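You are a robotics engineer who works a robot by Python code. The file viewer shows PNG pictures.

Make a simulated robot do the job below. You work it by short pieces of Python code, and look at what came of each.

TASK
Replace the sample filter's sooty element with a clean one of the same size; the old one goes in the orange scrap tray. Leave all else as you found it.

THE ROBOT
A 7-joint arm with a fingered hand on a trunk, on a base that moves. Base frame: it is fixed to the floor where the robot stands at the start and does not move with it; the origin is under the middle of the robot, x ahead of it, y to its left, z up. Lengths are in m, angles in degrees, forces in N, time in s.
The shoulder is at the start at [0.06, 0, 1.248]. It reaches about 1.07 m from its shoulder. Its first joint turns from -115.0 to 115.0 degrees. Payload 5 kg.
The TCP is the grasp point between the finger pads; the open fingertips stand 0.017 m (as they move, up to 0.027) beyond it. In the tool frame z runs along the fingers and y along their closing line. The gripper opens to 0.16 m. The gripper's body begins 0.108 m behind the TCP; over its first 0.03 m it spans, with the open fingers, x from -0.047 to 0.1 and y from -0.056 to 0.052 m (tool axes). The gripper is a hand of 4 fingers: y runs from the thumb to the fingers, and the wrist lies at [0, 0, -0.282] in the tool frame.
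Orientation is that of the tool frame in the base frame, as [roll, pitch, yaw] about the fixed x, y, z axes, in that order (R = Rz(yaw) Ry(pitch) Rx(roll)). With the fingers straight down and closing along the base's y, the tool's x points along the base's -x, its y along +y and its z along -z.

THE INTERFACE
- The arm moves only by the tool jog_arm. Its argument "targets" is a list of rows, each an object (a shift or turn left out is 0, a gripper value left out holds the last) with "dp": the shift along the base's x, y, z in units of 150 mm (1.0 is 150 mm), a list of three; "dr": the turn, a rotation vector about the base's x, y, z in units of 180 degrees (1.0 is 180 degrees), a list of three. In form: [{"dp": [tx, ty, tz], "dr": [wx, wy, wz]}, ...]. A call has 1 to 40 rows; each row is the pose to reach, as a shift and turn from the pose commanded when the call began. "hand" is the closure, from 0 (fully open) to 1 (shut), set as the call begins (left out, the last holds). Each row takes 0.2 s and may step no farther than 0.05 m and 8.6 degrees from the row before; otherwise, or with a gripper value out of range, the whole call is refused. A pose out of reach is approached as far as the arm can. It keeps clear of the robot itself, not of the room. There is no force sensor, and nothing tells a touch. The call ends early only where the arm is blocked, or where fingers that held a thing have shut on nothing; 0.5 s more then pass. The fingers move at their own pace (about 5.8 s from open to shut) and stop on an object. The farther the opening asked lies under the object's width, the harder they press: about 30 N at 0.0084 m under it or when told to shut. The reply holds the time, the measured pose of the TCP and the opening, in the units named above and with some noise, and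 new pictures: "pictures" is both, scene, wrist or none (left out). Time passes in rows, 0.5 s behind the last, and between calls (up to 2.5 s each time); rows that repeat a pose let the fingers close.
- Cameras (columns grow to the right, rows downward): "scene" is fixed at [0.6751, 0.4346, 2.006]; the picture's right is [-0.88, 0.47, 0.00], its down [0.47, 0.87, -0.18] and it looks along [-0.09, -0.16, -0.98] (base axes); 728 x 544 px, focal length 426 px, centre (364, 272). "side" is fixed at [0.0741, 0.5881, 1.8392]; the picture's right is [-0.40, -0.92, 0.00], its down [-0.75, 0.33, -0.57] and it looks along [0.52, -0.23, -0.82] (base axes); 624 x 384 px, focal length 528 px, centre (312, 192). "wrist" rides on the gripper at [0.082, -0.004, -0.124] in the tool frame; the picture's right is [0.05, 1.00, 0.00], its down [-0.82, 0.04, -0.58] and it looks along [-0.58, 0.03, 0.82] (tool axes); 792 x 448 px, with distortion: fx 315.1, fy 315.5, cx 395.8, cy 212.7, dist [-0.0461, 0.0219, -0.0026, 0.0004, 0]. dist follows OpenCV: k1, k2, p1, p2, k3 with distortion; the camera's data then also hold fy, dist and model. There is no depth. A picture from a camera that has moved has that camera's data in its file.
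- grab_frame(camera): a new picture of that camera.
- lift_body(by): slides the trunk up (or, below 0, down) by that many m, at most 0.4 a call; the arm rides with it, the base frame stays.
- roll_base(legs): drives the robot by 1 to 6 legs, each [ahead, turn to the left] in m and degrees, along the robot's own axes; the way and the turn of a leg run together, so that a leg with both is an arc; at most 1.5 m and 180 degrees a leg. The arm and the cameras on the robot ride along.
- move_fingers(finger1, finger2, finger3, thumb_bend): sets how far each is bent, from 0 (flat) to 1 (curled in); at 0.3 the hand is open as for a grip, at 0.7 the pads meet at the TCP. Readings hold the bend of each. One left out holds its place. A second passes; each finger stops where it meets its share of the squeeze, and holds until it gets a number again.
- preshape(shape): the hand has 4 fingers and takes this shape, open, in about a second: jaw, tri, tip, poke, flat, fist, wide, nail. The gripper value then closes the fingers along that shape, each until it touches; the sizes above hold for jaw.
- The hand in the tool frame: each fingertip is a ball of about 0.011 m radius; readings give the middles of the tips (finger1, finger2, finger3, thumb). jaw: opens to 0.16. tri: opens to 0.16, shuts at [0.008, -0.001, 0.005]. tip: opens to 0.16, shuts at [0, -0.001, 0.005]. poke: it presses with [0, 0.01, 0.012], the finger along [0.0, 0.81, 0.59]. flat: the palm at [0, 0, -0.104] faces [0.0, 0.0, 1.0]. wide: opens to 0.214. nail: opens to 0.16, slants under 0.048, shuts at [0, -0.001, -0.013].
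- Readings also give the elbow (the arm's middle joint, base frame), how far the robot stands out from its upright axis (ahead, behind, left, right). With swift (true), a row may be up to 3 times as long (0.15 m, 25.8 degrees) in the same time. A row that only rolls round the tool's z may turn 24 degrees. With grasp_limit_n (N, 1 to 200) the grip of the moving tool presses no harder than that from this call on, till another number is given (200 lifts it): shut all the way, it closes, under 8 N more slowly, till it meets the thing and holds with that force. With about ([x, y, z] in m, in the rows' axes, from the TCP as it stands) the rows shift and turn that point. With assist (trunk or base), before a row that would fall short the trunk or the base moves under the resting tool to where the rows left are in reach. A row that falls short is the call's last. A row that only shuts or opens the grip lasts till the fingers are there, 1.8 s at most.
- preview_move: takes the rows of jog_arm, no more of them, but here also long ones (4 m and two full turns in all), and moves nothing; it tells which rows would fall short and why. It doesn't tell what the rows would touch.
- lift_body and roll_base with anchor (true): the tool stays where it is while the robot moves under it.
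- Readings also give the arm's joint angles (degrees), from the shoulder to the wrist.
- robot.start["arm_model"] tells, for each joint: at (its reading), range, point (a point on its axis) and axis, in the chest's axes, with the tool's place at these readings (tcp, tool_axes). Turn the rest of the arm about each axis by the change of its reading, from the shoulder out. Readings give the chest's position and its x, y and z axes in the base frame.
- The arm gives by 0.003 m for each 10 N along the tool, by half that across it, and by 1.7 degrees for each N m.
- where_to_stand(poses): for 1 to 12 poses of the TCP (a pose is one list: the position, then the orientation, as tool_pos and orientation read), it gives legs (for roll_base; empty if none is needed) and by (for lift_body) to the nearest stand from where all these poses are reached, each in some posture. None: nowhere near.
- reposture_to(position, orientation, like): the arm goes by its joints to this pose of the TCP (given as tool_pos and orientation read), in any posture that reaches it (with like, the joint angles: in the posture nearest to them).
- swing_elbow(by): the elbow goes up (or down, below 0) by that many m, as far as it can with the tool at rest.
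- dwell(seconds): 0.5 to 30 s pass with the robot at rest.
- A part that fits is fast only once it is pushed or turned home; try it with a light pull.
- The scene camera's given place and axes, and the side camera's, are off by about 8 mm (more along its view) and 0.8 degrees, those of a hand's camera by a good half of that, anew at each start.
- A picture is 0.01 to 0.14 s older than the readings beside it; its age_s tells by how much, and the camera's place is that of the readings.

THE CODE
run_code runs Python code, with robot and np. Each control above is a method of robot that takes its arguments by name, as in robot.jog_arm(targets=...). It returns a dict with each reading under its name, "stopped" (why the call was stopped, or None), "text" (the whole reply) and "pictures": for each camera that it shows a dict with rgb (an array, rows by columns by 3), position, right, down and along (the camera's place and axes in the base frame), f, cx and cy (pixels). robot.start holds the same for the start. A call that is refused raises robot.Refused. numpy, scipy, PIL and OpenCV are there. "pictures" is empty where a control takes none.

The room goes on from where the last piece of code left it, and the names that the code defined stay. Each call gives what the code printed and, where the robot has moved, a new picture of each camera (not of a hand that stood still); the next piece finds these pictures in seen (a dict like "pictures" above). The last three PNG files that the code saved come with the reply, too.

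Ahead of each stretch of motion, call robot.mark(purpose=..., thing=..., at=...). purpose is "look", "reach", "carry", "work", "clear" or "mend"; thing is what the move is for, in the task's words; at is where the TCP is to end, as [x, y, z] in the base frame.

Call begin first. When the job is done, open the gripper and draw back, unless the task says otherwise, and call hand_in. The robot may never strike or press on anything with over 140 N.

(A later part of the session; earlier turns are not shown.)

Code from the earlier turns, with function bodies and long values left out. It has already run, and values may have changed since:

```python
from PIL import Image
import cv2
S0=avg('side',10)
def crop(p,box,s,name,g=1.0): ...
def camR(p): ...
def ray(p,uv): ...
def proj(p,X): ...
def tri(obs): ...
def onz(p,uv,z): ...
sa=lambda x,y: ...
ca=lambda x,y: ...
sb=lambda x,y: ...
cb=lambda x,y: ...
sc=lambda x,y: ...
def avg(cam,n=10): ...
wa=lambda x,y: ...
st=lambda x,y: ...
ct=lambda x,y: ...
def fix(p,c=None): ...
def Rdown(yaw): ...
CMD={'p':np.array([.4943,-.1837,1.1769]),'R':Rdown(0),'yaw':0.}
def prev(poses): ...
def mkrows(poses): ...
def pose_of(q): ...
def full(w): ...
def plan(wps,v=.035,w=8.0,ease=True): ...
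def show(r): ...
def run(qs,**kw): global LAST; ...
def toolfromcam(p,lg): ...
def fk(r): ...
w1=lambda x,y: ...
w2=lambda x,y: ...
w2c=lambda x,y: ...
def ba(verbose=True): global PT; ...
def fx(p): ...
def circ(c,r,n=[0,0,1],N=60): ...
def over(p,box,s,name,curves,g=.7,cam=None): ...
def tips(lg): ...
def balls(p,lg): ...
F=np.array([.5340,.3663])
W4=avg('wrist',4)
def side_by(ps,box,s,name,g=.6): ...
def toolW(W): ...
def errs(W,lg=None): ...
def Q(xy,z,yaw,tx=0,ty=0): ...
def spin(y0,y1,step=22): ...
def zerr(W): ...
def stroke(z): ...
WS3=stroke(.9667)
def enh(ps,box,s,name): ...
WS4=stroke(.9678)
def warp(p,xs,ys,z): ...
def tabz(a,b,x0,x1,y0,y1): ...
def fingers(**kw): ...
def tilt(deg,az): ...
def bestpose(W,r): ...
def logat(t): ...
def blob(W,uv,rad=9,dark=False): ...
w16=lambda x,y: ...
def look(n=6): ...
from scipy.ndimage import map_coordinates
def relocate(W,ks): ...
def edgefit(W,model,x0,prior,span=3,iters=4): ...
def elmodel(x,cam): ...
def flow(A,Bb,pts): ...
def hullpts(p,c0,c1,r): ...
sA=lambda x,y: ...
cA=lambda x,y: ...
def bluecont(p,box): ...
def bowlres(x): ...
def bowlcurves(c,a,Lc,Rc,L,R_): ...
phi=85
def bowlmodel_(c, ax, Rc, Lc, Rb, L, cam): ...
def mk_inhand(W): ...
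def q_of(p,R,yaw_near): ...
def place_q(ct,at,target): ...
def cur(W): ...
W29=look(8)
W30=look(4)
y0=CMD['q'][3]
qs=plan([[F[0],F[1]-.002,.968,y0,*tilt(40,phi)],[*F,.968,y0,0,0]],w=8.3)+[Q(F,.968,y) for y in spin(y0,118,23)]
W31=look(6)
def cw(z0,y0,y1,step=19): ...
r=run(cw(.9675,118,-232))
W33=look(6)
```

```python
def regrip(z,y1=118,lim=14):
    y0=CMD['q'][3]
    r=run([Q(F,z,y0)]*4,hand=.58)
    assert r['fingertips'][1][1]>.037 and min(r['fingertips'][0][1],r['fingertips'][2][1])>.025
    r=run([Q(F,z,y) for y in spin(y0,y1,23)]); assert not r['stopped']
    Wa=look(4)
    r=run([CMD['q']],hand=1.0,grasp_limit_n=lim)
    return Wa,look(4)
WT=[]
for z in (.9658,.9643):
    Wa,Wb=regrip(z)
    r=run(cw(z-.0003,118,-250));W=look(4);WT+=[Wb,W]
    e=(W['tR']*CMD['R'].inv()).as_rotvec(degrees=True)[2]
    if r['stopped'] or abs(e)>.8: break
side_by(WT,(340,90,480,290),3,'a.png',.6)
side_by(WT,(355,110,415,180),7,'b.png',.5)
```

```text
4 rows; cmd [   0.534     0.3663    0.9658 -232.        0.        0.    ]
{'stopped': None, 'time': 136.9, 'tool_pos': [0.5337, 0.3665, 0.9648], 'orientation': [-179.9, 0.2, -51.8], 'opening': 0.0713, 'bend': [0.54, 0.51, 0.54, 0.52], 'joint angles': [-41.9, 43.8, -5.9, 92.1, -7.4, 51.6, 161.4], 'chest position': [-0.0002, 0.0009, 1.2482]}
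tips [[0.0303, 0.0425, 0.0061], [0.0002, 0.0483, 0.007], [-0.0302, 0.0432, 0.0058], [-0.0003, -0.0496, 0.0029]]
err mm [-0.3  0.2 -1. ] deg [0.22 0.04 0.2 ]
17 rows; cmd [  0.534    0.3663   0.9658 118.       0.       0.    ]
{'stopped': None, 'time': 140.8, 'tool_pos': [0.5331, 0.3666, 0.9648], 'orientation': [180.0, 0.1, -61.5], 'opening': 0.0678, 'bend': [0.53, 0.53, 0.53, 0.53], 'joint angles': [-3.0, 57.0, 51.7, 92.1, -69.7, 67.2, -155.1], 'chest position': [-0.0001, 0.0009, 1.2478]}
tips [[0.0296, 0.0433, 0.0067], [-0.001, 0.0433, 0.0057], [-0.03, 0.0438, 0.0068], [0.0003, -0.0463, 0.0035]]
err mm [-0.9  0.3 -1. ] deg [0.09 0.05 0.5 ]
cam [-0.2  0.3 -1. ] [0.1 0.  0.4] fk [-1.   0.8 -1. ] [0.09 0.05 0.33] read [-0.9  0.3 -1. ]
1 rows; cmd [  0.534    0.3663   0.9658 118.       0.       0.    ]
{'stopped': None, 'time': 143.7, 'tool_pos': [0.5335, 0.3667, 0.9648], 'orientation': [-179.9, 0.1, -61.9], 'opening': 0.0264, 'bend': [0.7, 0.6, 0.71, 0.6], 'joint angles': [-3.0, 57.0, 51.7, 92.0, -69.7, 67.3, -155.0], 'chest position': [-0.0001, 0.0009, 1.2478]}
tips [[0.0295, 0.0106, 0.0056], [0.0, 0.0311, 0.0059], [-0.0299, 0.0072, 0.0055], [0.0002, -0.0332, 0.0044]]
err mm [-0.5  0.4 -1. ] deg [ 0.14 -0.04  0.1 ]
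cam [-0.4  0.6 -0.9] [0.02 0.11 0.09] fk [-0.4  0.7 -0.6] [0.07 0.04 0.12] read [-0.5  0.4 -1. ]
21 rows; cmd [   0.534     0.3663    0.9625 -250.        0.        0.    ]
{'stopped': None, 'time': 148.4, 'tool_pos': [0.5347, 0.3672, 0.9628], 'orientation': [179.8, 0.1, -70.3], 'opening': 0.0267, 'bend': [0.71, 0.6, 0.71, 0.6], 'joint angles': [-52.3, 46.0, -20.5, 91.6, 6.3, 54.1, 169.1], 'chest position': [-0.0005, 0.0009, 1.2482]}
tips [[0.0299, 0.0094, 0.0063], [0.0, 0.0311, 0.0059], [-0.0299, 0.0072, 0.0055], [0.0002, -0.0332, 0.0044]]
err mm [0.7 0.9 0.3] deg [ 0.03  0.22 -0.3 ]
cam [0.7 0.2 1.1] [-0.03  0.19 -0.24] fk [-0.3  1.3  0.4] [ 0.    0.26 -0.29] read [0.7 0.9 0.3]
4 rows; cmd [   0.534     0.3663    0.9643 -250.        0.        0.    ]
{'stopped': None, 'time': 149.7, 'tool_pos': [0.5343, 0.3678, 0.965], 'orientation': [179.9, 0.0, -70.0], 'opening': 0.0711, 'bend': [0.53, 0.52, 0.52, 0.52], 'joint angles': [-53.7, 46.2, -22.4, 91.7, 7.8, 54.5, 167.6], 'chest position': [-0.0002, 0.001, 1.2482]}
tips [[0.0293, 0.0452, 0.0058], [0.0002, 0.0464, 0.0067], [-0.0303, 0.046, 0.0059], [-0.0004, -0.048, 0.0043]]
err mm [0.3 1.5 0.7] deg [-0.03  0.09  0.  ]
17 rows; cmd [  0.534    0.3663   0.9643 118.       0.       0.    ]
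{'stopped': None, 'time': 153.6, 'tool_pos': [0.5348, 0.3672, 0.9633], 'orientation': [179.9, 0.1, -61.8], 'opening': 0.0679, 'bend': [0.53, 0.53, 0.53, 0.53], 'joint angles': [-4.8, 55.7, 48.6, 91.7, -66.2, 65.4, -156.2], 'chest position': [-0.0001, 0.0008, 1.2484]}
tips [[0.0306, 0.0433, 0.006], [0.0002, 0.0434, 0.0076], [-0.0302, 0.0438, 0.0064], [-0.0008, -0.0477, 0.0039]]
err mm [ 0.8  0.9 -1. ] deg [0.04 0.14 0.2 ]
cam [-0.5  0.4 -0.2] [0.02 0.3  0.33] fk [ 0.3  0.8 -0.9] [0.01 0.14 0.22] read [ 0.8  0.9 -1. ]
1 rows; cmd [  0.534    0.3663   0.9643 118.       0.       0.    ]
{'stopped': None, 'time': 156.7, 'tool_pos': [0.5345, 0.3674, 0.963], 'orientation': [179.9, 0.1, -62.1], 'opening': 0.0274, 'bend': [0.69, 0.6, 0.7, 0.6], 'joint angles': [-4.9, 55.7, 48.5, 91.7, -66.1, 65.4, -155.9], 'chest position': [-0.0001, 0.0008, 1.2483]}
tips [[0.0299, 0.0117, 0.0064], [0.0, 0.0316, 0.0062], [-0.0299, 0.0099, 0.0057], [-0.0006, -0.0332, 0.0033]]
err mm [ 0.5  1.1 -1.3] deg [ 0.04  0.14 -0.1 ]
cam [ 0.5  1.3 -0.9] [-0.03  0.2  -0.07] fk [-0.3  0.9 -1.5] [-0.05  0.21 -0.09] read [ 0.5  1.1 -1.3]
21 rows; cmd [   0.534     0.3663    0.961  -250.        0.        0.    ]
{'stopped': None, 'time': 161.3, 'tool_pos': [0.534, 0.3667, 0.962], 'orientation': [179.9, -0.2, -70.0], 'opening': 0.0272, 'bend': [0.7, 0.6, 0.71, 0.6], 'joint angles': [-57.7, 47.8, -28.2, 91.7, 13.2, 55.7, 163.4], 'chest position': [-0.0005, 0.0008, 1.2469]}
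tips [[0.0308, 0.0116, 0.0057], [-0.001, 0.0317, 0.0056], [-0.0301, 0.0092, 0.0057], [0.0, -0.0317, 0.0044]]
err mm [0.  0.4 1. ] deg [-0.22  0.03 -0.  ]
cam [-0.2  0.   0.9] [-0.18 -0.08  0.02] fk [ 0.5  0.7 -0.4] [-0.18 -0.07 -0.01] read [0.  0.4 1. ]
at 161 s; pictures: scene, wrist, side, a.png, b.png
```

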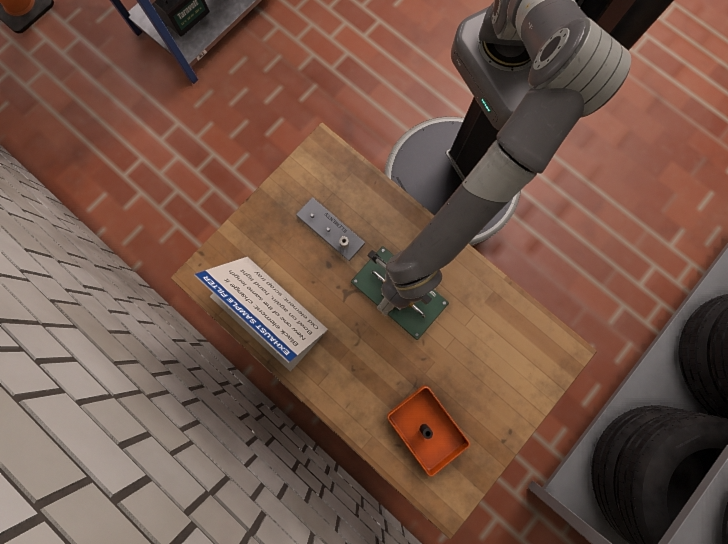

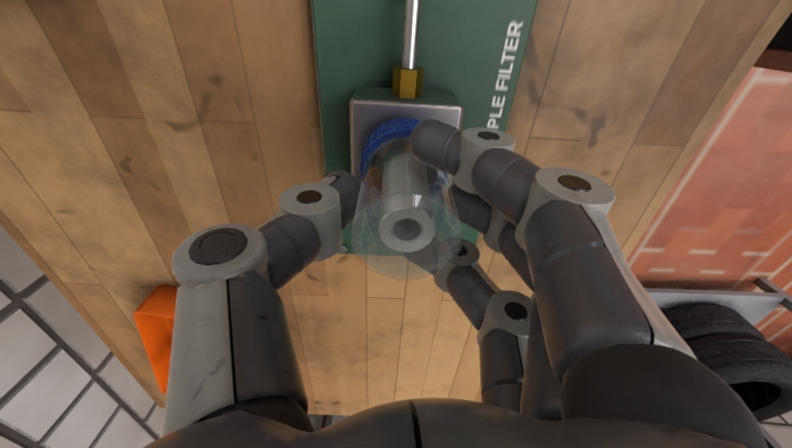

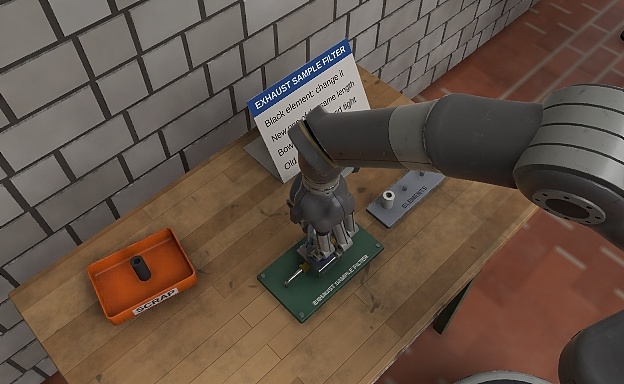

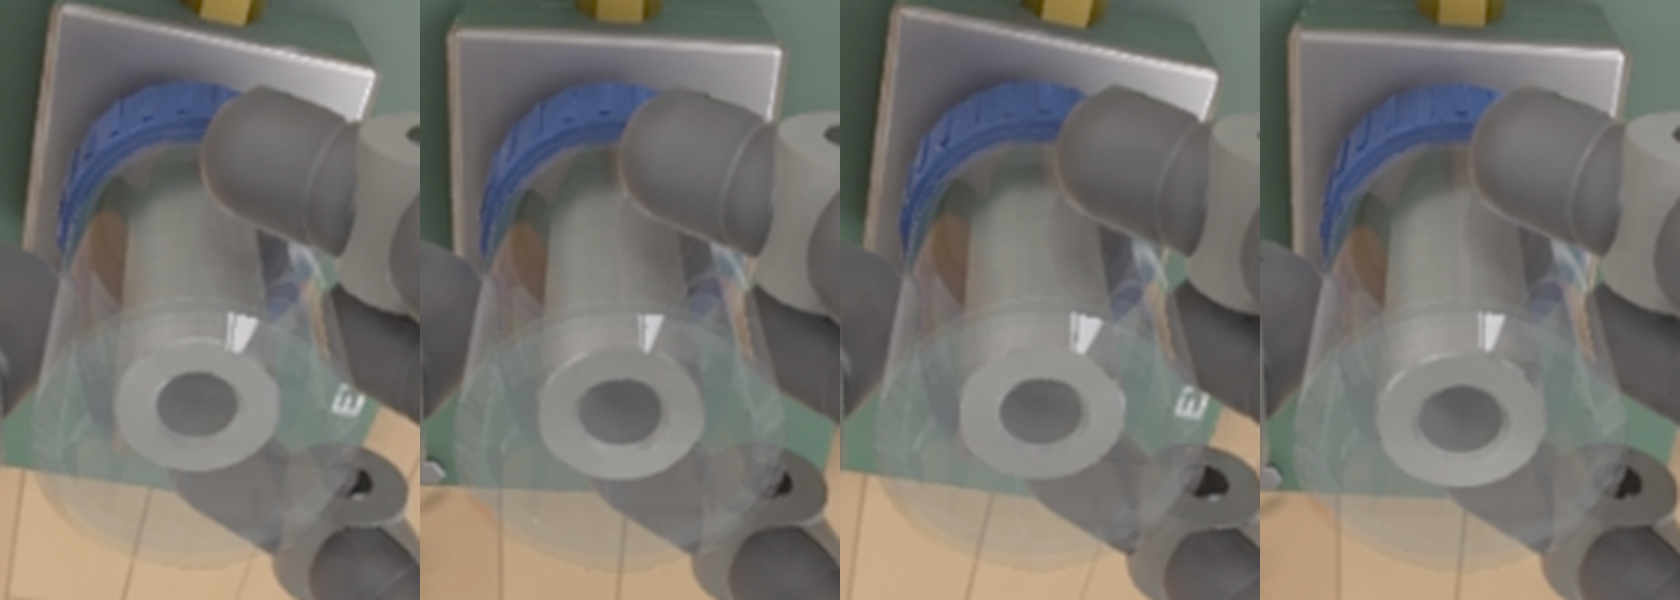

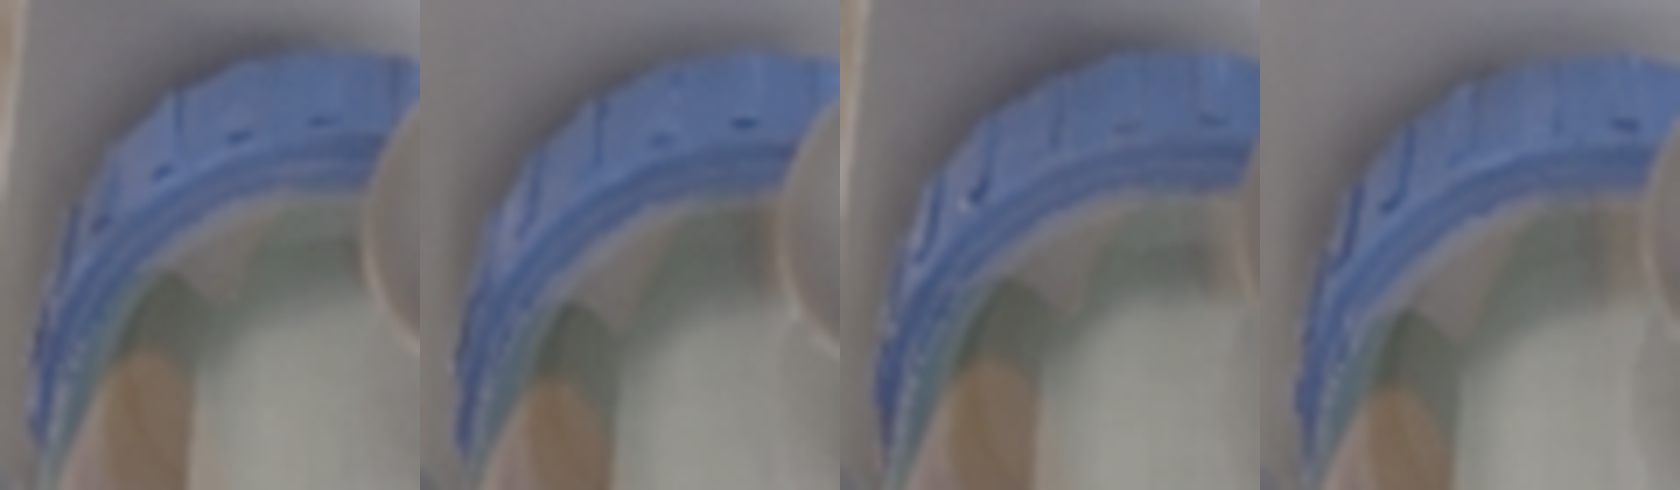

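```python
z=.9627
Wa,Wb=regrip(z,118,20)
WU=[Wb]
def zc(y): return z-.0003-min(.0012,(118-y)*.0001)-.0015*(118-y)/360
for y1 in (-135,-172,-209,-246):
    y0=CMD['q'][3]
    r=run([Q(F,zc(y),y) for y in spin(y0,y1,19 if y0>0 else 13)]);W=look(4);WU.append(W)
    e=(W['tR']*CMD['R'].inv()).as_rotvec(degrees=True)[2];print('LAG',e)
    if r['stopped'] or e>.45: break
side_by(WU,(340,90,480,290),2 if len(WU)>4 else 3,'a.png',.6)
side_by(WU,(355,110,415,180),6,'b.png',.5)
```

```text
4 rows; cmd [   0.534     0.3663    0.9627 -250.        0.        0.    ]
{'stopped': None, 'time': 162.6, 'tool_pos': [0.5347, 0.3654, 0.9623], 'orientation': [180.0, -0.1, -69.9], 'opening': 0.0695, 'bend': [0.53, 0.52, 0.53, 0.53], 'joint angles': [-58.9, 48.1, -29.9, 92.0, 15.0, 56.1, 161.8], 'chest position': [0.0, 0.0002, 1.2492]}
tips [[0.0302, 0.0438, 0.0055], [-0.0002, 0.0476, 0.0061], [-0.0307, 0.0447, 0.0058], [0.0001, -0.0484, 0.0038]]
err mm [ 0.7 -0.9 -0.4] deg [-0.09 -0.03  0.1 ]
17 rows; cmd [  0.534    0.3663   0.9627 118.       0.       0.    ]
{'stopped': None, 'time': 166.5, 'tool_pos': [0.535, 0.3656, 0.9626], 'orientation': [179.7, 0.0, -61.7], 'opening': 0.0673, 'bend': [0.53, 0.53, 0.53, 0.53], 'joint angles': [-7.4, 53.6, 44.3, 91.7, -61.2, 62.9, -158.0], 'chest position': [0.0, -0.0, 1.2491]}
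tips [[0.0302, 0.0438, 0.0055], [0.0002, 0.0443, 0.0056], [-0.0295, 0.0436, 0.0075], [0.0003, -0.0464, 0.0039]]
err mm [ 1.  -0.7 -0.1] deg [-0.14  0.26  0.3 ]
cam [ 0.6 -0.7  1. ] [-0.11  0.23  0.43] fk [-0.   0.3  1. ] [-0.08  0.12  0.49] read [ 1.  -0.7 -0.1]
1 rows; cmd [  0.534    0.3663   0.9627 118.       0.       0.    ]
{'stopped': None, 'time': 169.8, 'tool_pos': [0.535, 0.3662, 0.9619], 'orientation': [179.8, 0.0, -61.8], 'opening': 0.0259, 'bend': [0.71, 0.6, 0.71, 0.6], 'joint angles': [-7.4, 53.7, 44.2, 91.6, -61.1, 63.0, -157.9], 'chest position': [0.0002, 0.0002, 1.2491]}
tips [[0.0304, 0.0069, 0.0046], [0.0001, 0.0319, 0.0057], [-0.031, 0.0083, 0.0061], [0.0001, -0.0328, 0.0033]]
err mm [ 1.  -0.1 -0.8] deg [-0.09  0.18  0.2 ]
cam [ 1.  -0.5  0.6] [-0.13  0.32  0.18] fk [ 0.3 -0.4 -0.1] [-0.17  0.29  0.16] read [ 1.  -0.1 -0.8]
15 rows; cmd [   0.534     0.3663    0.9601 -135.        0.        0.    ]
{'stopped': None, 'time': 173.2, 'tool_pos': [0.5339, 0.3672, 0.9609], 'orientation': [179.9, -0.1, 44.7], 'opening': 0.0256, 'bend': [0.71, 0.6, 0.71, 0.6], 'joint angles': [-39.0, 44.2, -1.8, 92.1, -11.6, 50.8, 68.5], 'chest position': [-0.0017, 0.0011, 1.2498]}
tips [[0.0297, 0.0065, 0.0061], [0.0001, 0.0319, 0.0057], [-0.031, 0.0083, 0.0061], [0.0001, -0.0328, 0.0033]]
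err mm [-0.1  0.9  0.8] deg [-0.   -0.14 -0.3 ]
cam [-0.2  0.2  0.6] [-0.01 -0.15 -0.25] fk [-1.8  0.7  0.9] [ 0.02 -0.12 -0.41] read [-0.1  0.9  0.8]
LAG -0.3197535643455824
4 rows; cmd [   0.534     0.3663    0.96   -172.        0.        0.    ]
{'stopped': None, 'time': 174.4, 'tool_pos': [0.5342, 0.3672, 0.9608], 'orientation': [-179.9, -0.3, 7.6], 'opening': 0.0254, 'bend': [0.71, 0.6, 0.71, 0.6], 'joint angles': [-45.8, 44.6, -11.1, 92.2, -2.4, 51.2, 98.7], 'chest position': [-0.0017, 0.0011, 1.2498]}
tips [[0.0297, 0.0065, 0.0061], [0.0001, 0.0308, 0.0054], [-0.031, 0.0083, 0.0061], [0.0001, -0.0328, 0.0033]]
err mm [0.2 0.9 0.8] deg [ 0.14 -0.28 -0.4 ]
cam [-0.1  0.8  1.2] [ 0.11 -0.34 -0.31] fk [-1.5  1.4  1.9] [ 0.1  -0.33 -0.3 ] read [0.2 0.9 0.8]
LAG -0.33445387487774003
4 rows; cmd [   0.534     0.3663    0.9598 -209.        0.        0.    ]
{'stopped': None, 'time': 175.4, 'tool_pos': [0.5357, 0.3657, 0.9603], 'orientation': [-180.0, -0.3, -29.0], 'opening': 0.0254, 'bend': [0.71, 0.6, 0.71, 0.6], 'joint angles': [-51.5, 45.9, -19.2, 91.8, 5.1, 53.2, 129.1], 'chest position': [-0.0006, 0.0011, 1.2467]}
tips [[0.0297, 0.0065, 0.0061], [0.0001, 0.0308, 0.0054], [-0.031, 0.0083, 0.0061], [0.0001, -0.0328, 0.0033]]
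err mm [ 1.7 -0.6  0.5] deg [-0.15 -0.26  0.  ]
cam [0.5 1.3 1.9] [-0.14 -0.14  0.02] fk [-0.3  1.2 -0.7] [-0.12 -0.04  0.05] read [ 1.7 -0.6  0.5]
LAG 0.02560602647549439
4 rows; cmd [   0.534     0.3663    0.9597 -246.        0.        0.    ]
{'stopped': None, 'time': 176.6, 'tool_pos': [0.5359, 0.3659, 0.9598], 'orientation': [-179.9, -0.1, -65.2], 'opening': 0.0255, 'bend': [0.72, 0.6, 0.71, 0.6], 'joint angles': [-58.1, 48.0, -28.7, 91.9, 14.0, 55.5, 158.1], 'chest position': [-0.0002, 0.0013, 1.2468]}
tips [[0.0303, 0.0066, 0.0051], [0.0001, 0.0319, 0.0054], [-0.031, 0.0083, 0.0061], [0.0001, -0.0328, 0.0033]]
err mm [ 1.9 -0.4  0.1] deg [-0.05 -0.13  0.8 ]
cam [ 0.5  0.6 -1.1] [-0.07 -0.11  0.98] fk [ 0.1  1.4 -0.9] [-0.09 -0.12  0.85] read [ 1.9 -0.4  0.1]
LAG 0.8775700458985695
at 177 s; pictures: scene, wrist, side, a.png, b.png
```

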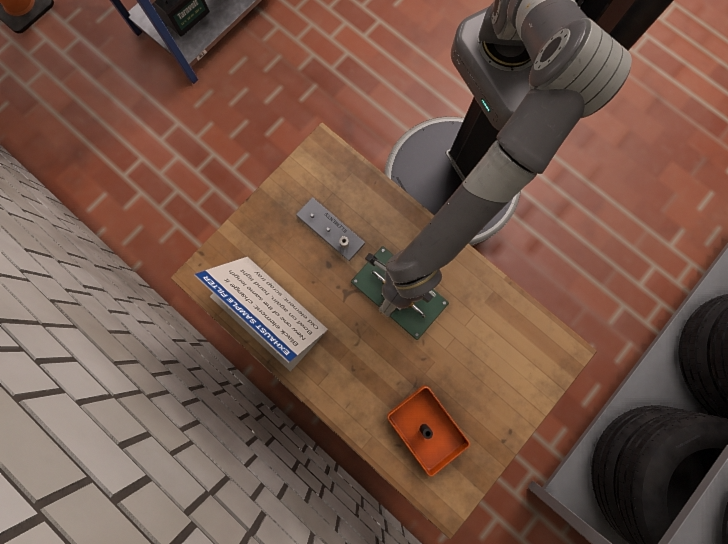

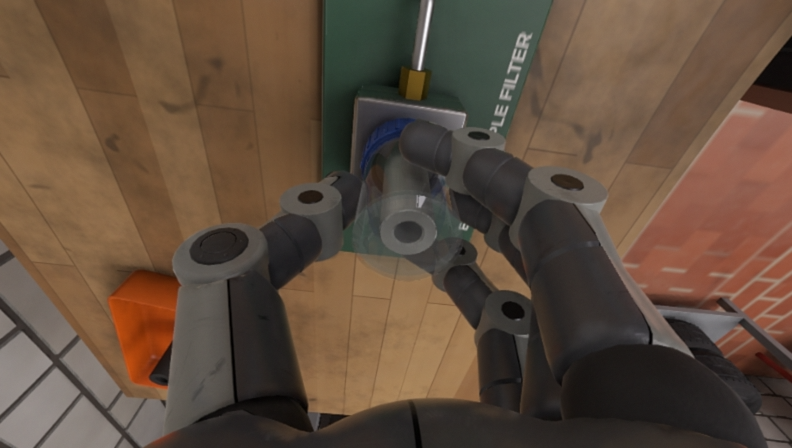

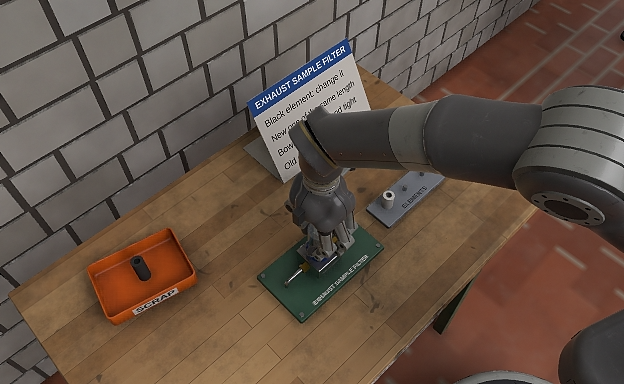

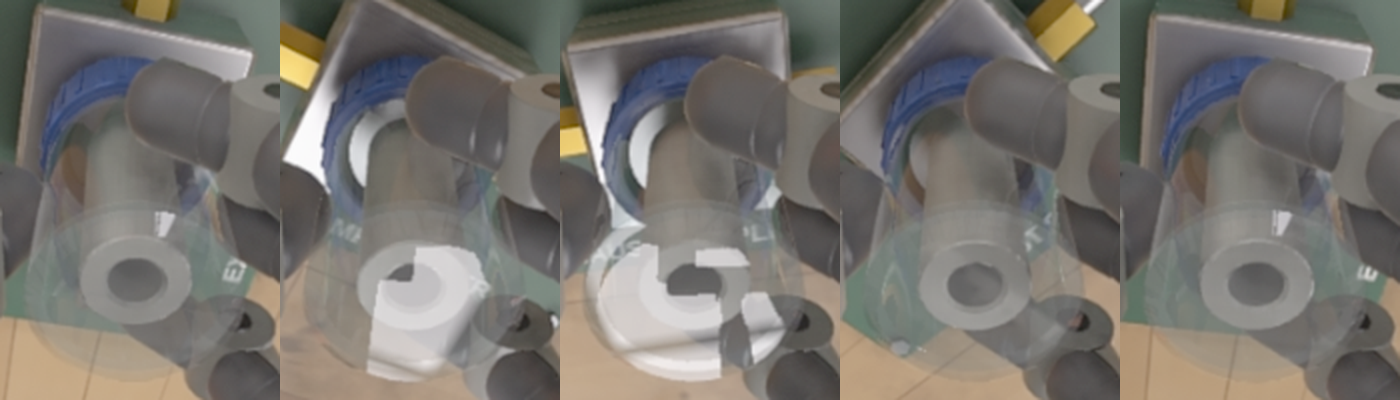

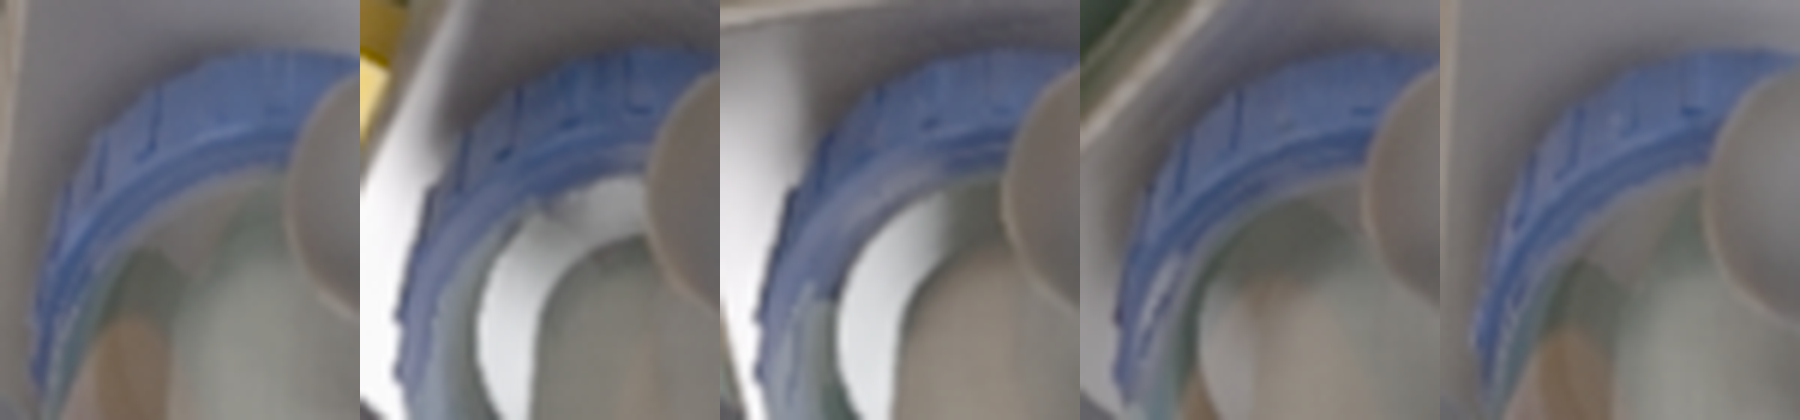

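```python
r=run([Q(F,.9598,y) for y in (-247,-250,-253)],grasp_limit_n=30)
W34=look(8)
def ribs(W):
    t=np.radians(np.arange(-62,8,.25));cam=fx(W);a=cam['position'][:2]-F;a0=np.arctan2(a[1],a[0]);out=[]
    for sg in (1,-1):
        th=a0+sg*t;P3=np.c_[F[0]+.0253*np.cos(th),F[1]+.0253*np.sin(th),np.full(len(t),.918)]
        if proj(cam,P3)[:,0].mean()<400:
            rows=[]
            for z in np.arange(.904,.932,.0002):
                P3[:,2]=z;uv=proj(cam,P3);rows.append(map_coordinates(W['rgb'][...,2].astype(float),[uv[:,1]-.5,uv[:,0]-.5],order=3))
            return np.degrees(th),np.array(rows)
ims=[]
for W in (W4,WU[0],WU[3],WU[4],W34):
    th,im=ribs(W);p=im[45:95].mean(0);p=p-cv2.GaussianBlur(p[None],(0,0),30)[0];k=slice(10,220)
    c=(p[k]*np.exp(1j*np.radians(th[k])*24)).sum();print('rib phase in the room',np.round(np.degrees(np.angle(c))/24%15,1),np.round(abs(c)))
    ims.append(np.clip((im-im.mean())*4+128,0,255))
Image.fromarray(cv2.resize(np.vstack(ims).astype(np.uint8),None,fx=3,fy=1.3)).save('a.png')
side_by([WU[3],WU[4],W34],(355,110,415,180),9,'b.png',.5)
```

```text
3 rows; cmd [   0.534     0.3663    0.9598 -253.        0.        0.    ]
{'stopped': None, 'time': 177.8, 'tool_pos': [0.5369, 0.3668, 0.9596], 'orientation': [-179.9, -0.2, -71.1], 'opening': 0.0238, 'bend': [0.72, 0.59, 0.72, 0.6], 'joint angles': [-60.7, 49.3, -32.6, 91.6, 17.4, 57.0, 161.2], 'chest position': [-0.0005, 0.0001, 1.249]}
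tips [[0.0308, 0.0038, 0.0045], [0.0001, 0.0319, 0.0054], [-0.0298, 0.0042, 0.0052], [-0.0002, -0.0296, 0.0027]]
err mm [ 2.9  0.5 -0.2] deg [-0.16 -0.16  1.9 ]
cam [1.  1.4 0.1] [-0.24 -0.16  1.87] fk [0.8 1.1 1.2] [-0.13 -0.16  1.87] read [ 2.9  0.5 -0.2]
rib phase in the room 5.5 134.0
rib phase in the room 14.3 321.0
rib phase in the room 3.6 306.0
rib phase in the room 3.0 161.0
rib phase in the room 5.8 193.0
at 178 s; pictures: scene, wrist, side, a.png, b.png
```

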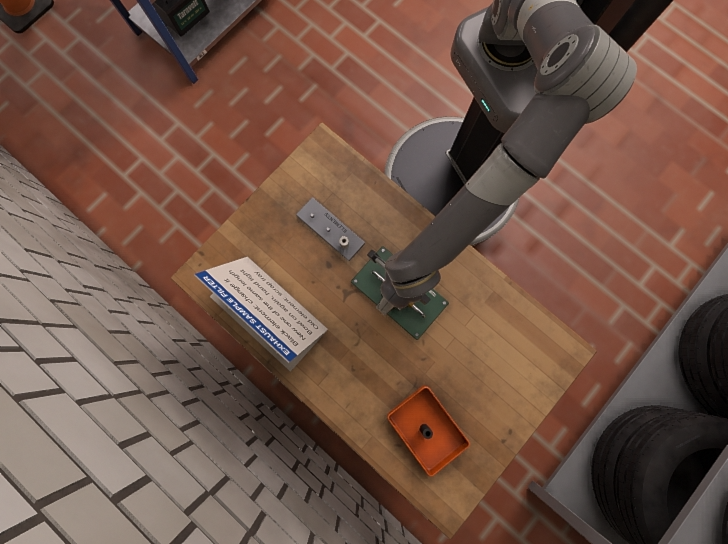

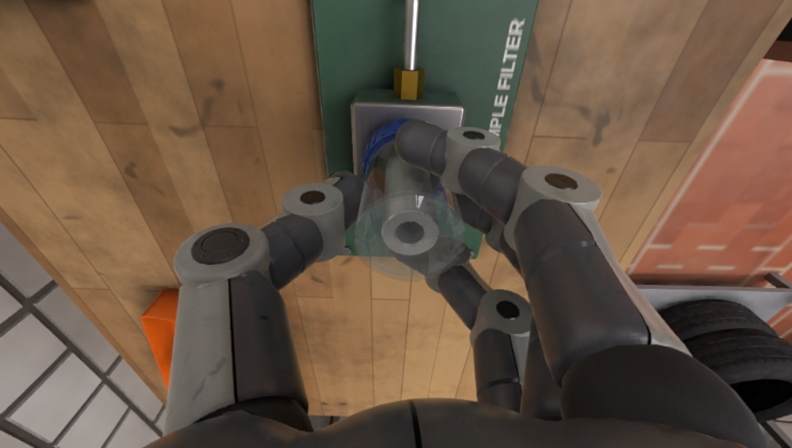

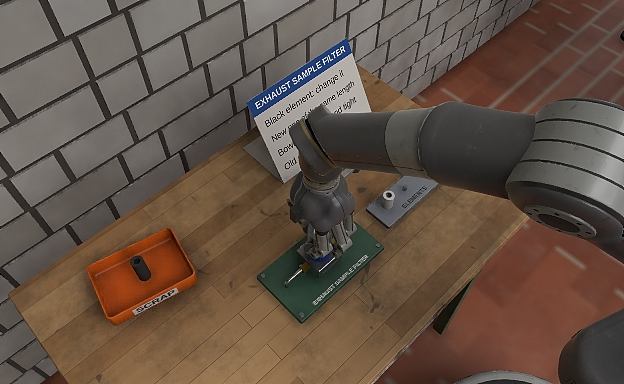

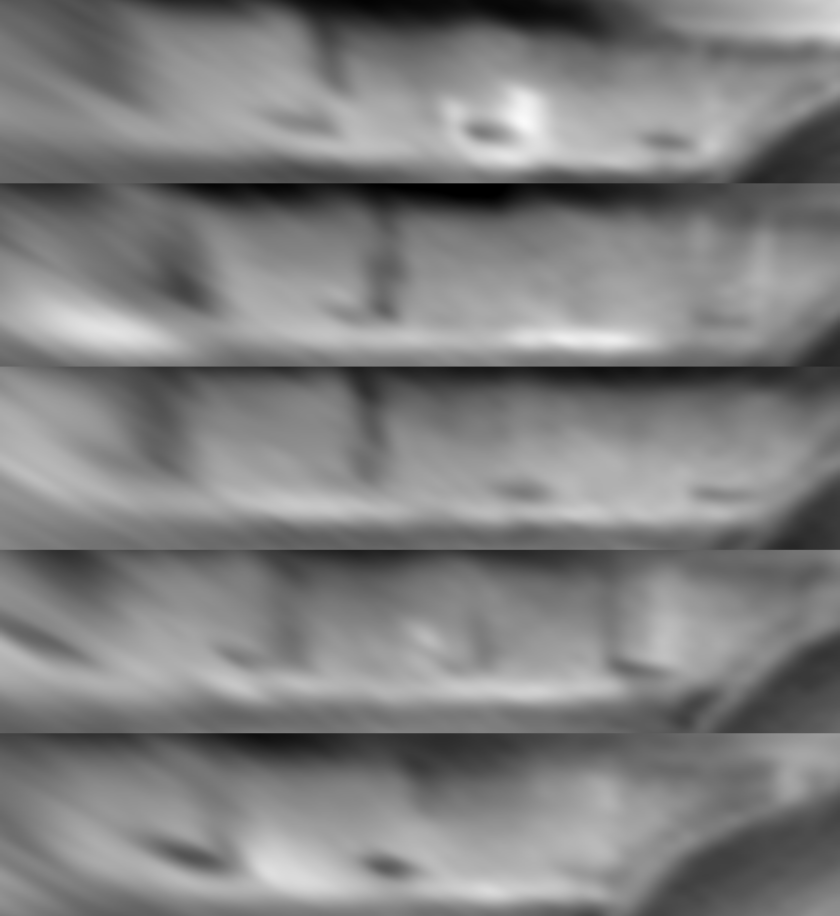

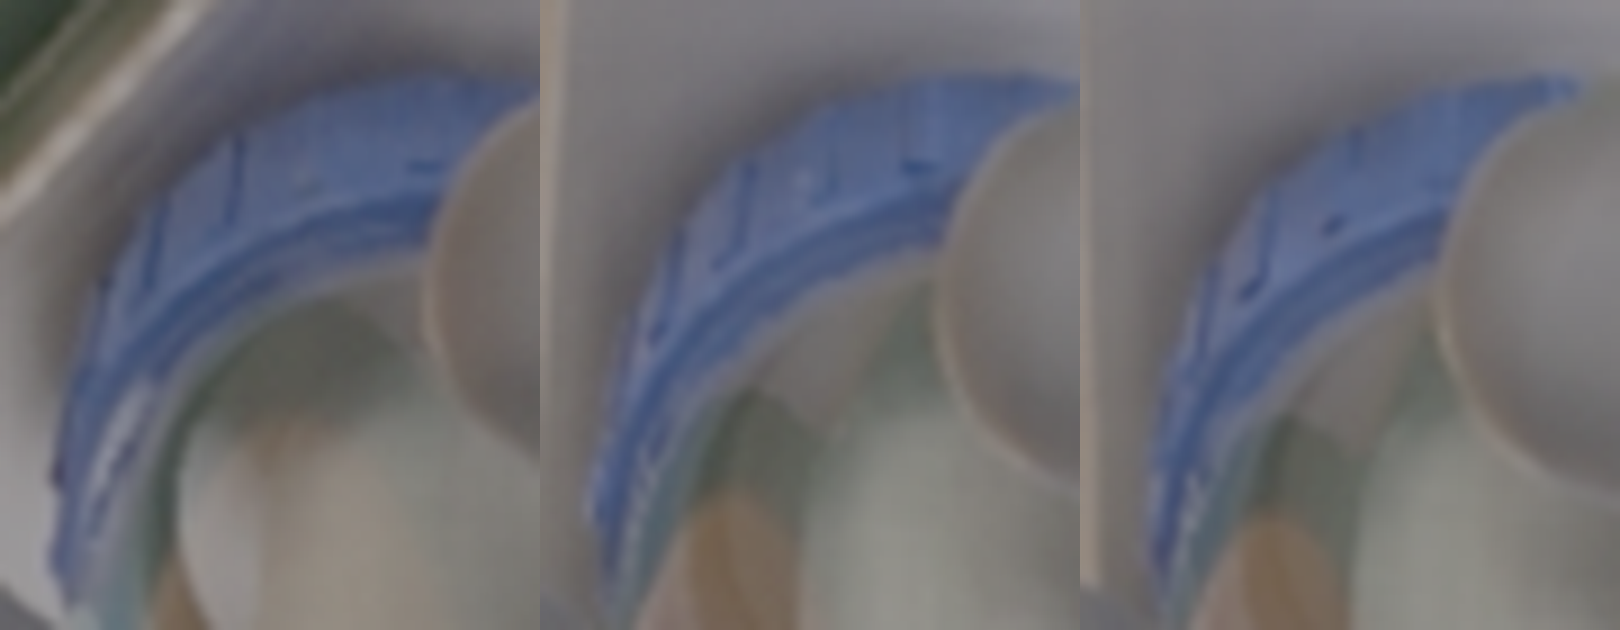

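```python
robot.mark(purpose='clear',thing='filter bowl',at=[.49,.2,1.17])
r=run([Q(F,.9603,-251.5)]*4,hand=0.0)
if min(t[1] for t in r['fingertips'][:3])>.03:
    r=run(plan([[*F,1.03,-248],[.525,.335,1.11,-235],[.49,.2,1.17,-215]],v=.035),grasp_limit_n=200)
SF=avg('side',16);CF=avg('scene',16)
side_by([S0,SF],(295,205,345,280),14,'a.png')
d=np.abs(SF['rgb'].astype(int)-S0['rgb']).max(2);Image.fromarray(np.clip(d*5,0,255).astype(np.uint8)).resize((1248,768)).save('b.png')
crop(SF,(70,140,460,345),4,'c.png',.8)
```

```text
4 rows; cmd [   0.534     0.3663    0.9603 -251.5       0.        0.    ]
{'stopped': None, 'time': 179.1, 'tool_pos': [0.5346, 0.3656, 0.96], 'orientation': [180.0, -0.4, -71.7], 'opening': 0.119, 'bend': [0.38, 0.36, 0.37, 0.44], 'joint angles': [-60.9, 49.2, -32.8, 91.9, 17.5, 56.9, 161.7], 'chest position': [-0.0003, 0.0005, 1.249]}
tips [[0.0293, 0.0752, 0.0054], [0.0001, 0.0798, 0.0075], [-0.0301, 0.0762, 0.0049], [-0.0004, -0.0776, 0.0048]]
err mm [ 0.6 -0.7 -0.3] deg [-0.38 -0.13 -0.2 ]
10 rows; cmd [   0.49    0.2     1.17 -215.      0.      0.  ]
{'stopped': None, 'time': 181.7, 'tool_pos': [0.4892, 0.1999, 1.1696], 'orientation': [-179.9, 0.0, -34.9], 'opening': 0.1596, 'bend': [0.3, 0.3, 0.3, 0.3], 'joint angles': [-57.6, 13.8, -37.2, 109.7, -9.7, 69.9, 122.2], 'chest position': [-0.0008, -0.0, 1.249]}
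tips [[0.0297, 0.0908, 0.0068], [-0.0004, 0.091, 0.006], [-0.03, 0.0914, 0.006], [-0.0002, -0.0928, 0.0043]]
err mm [-0.8 -0.1 -0.4] deg [ 0.08 -0.06  0.1 ]
at 182 s; pictures: scene, wrist, side, a.png, b.png, c.png
```

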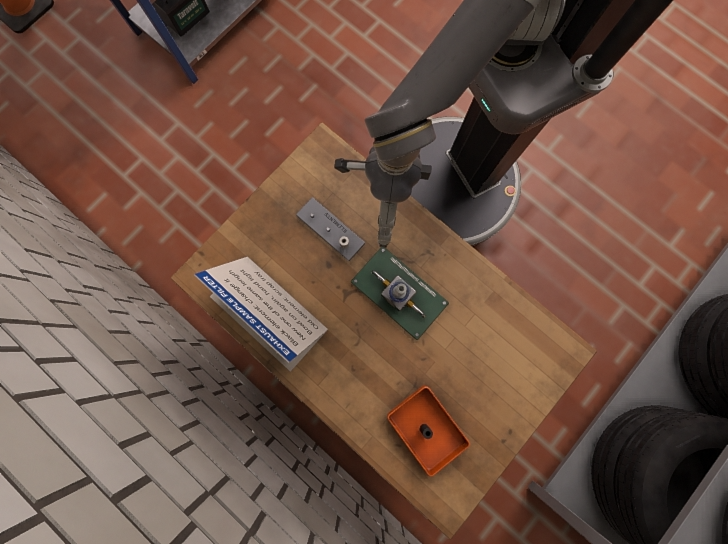

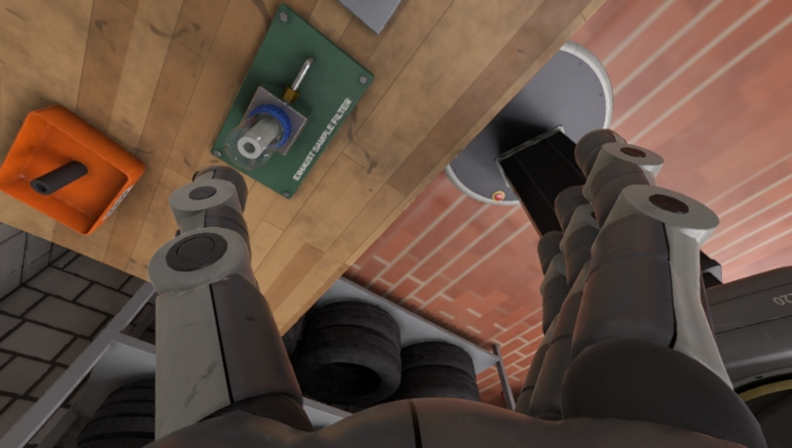

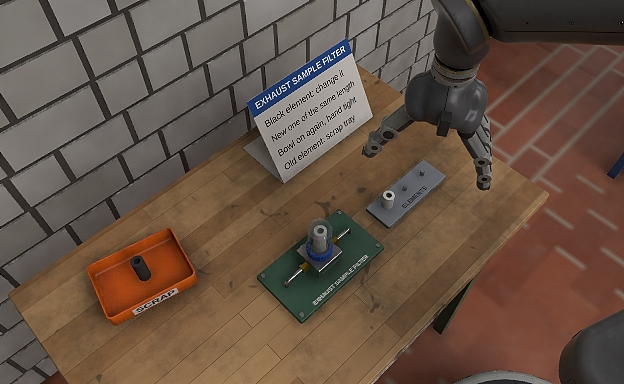

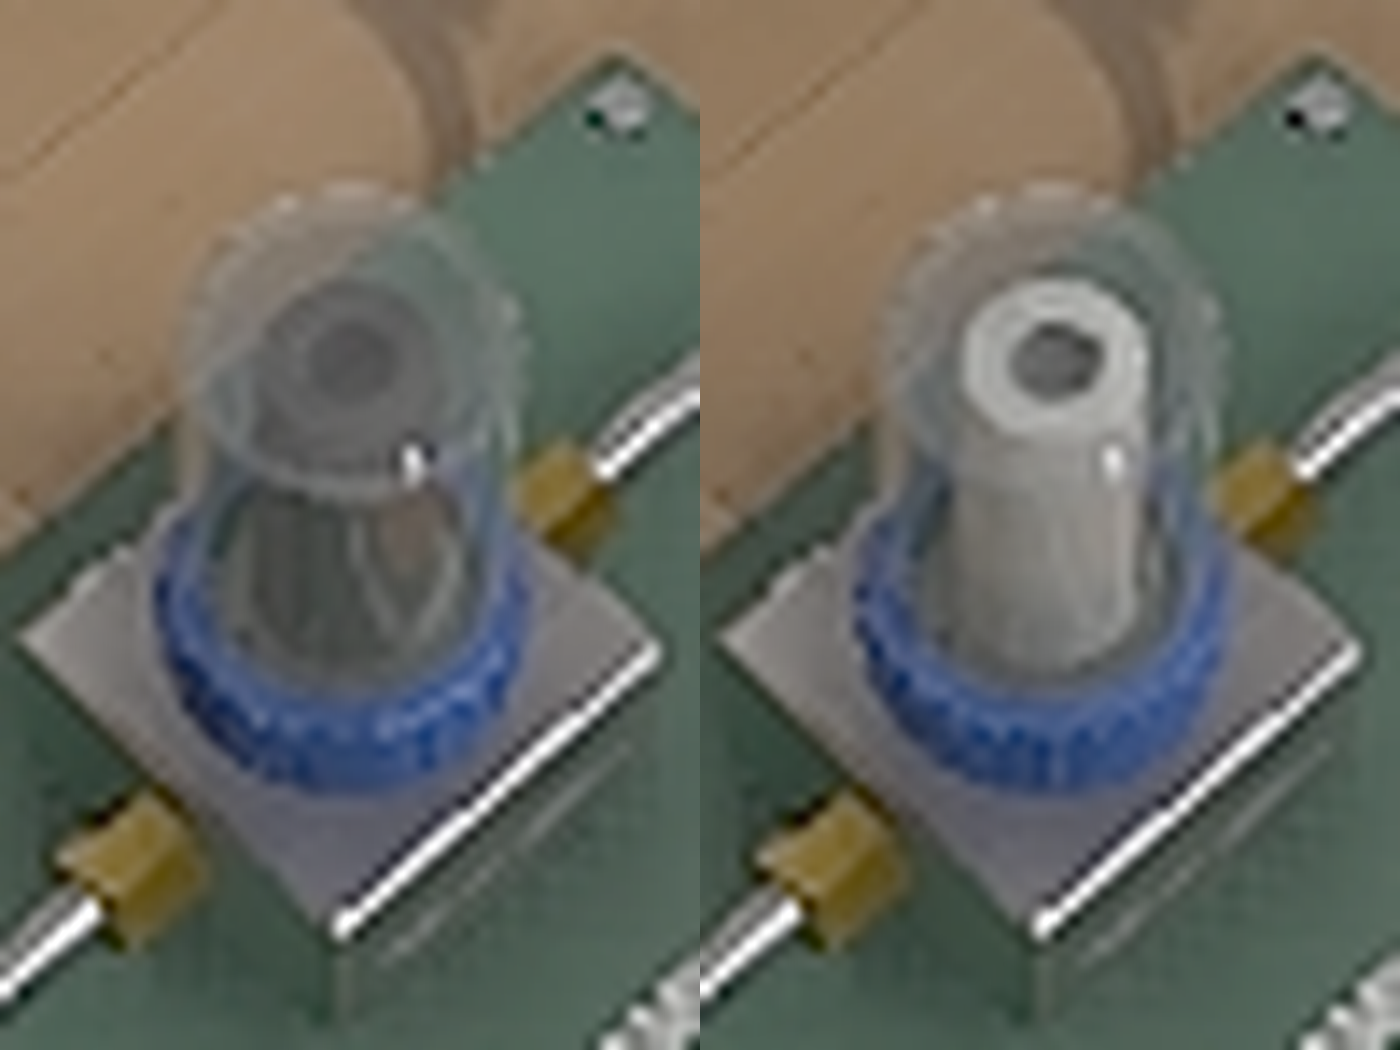

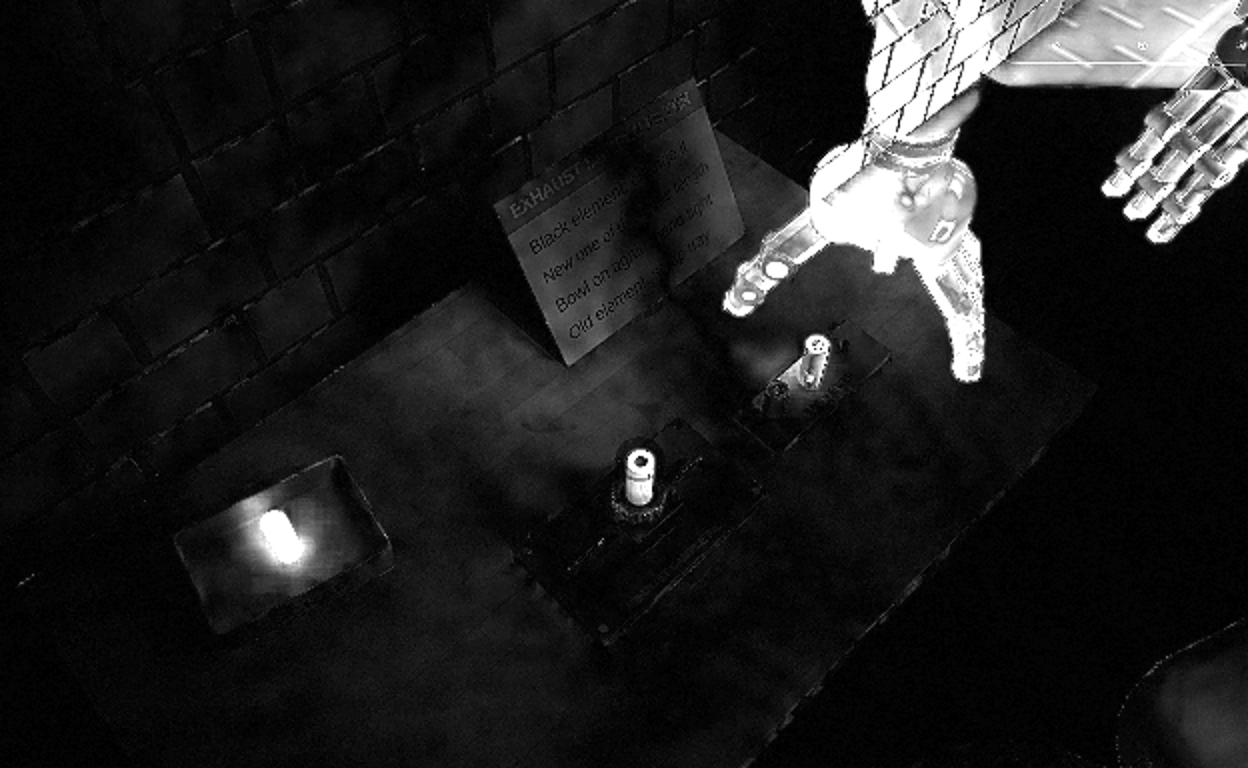

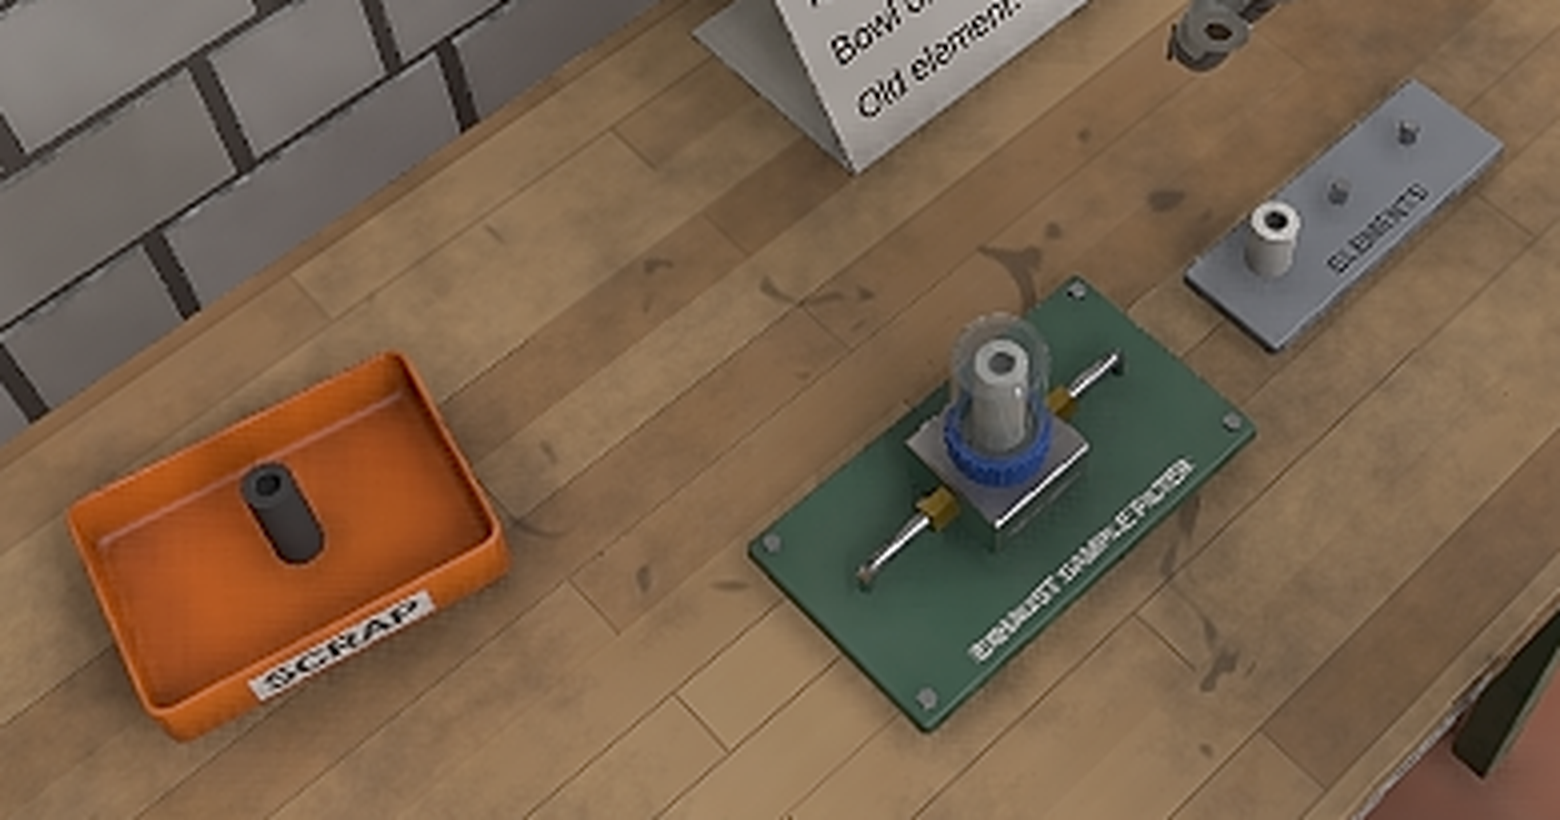

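Request:
hand_in()

```text
Handed in.
```

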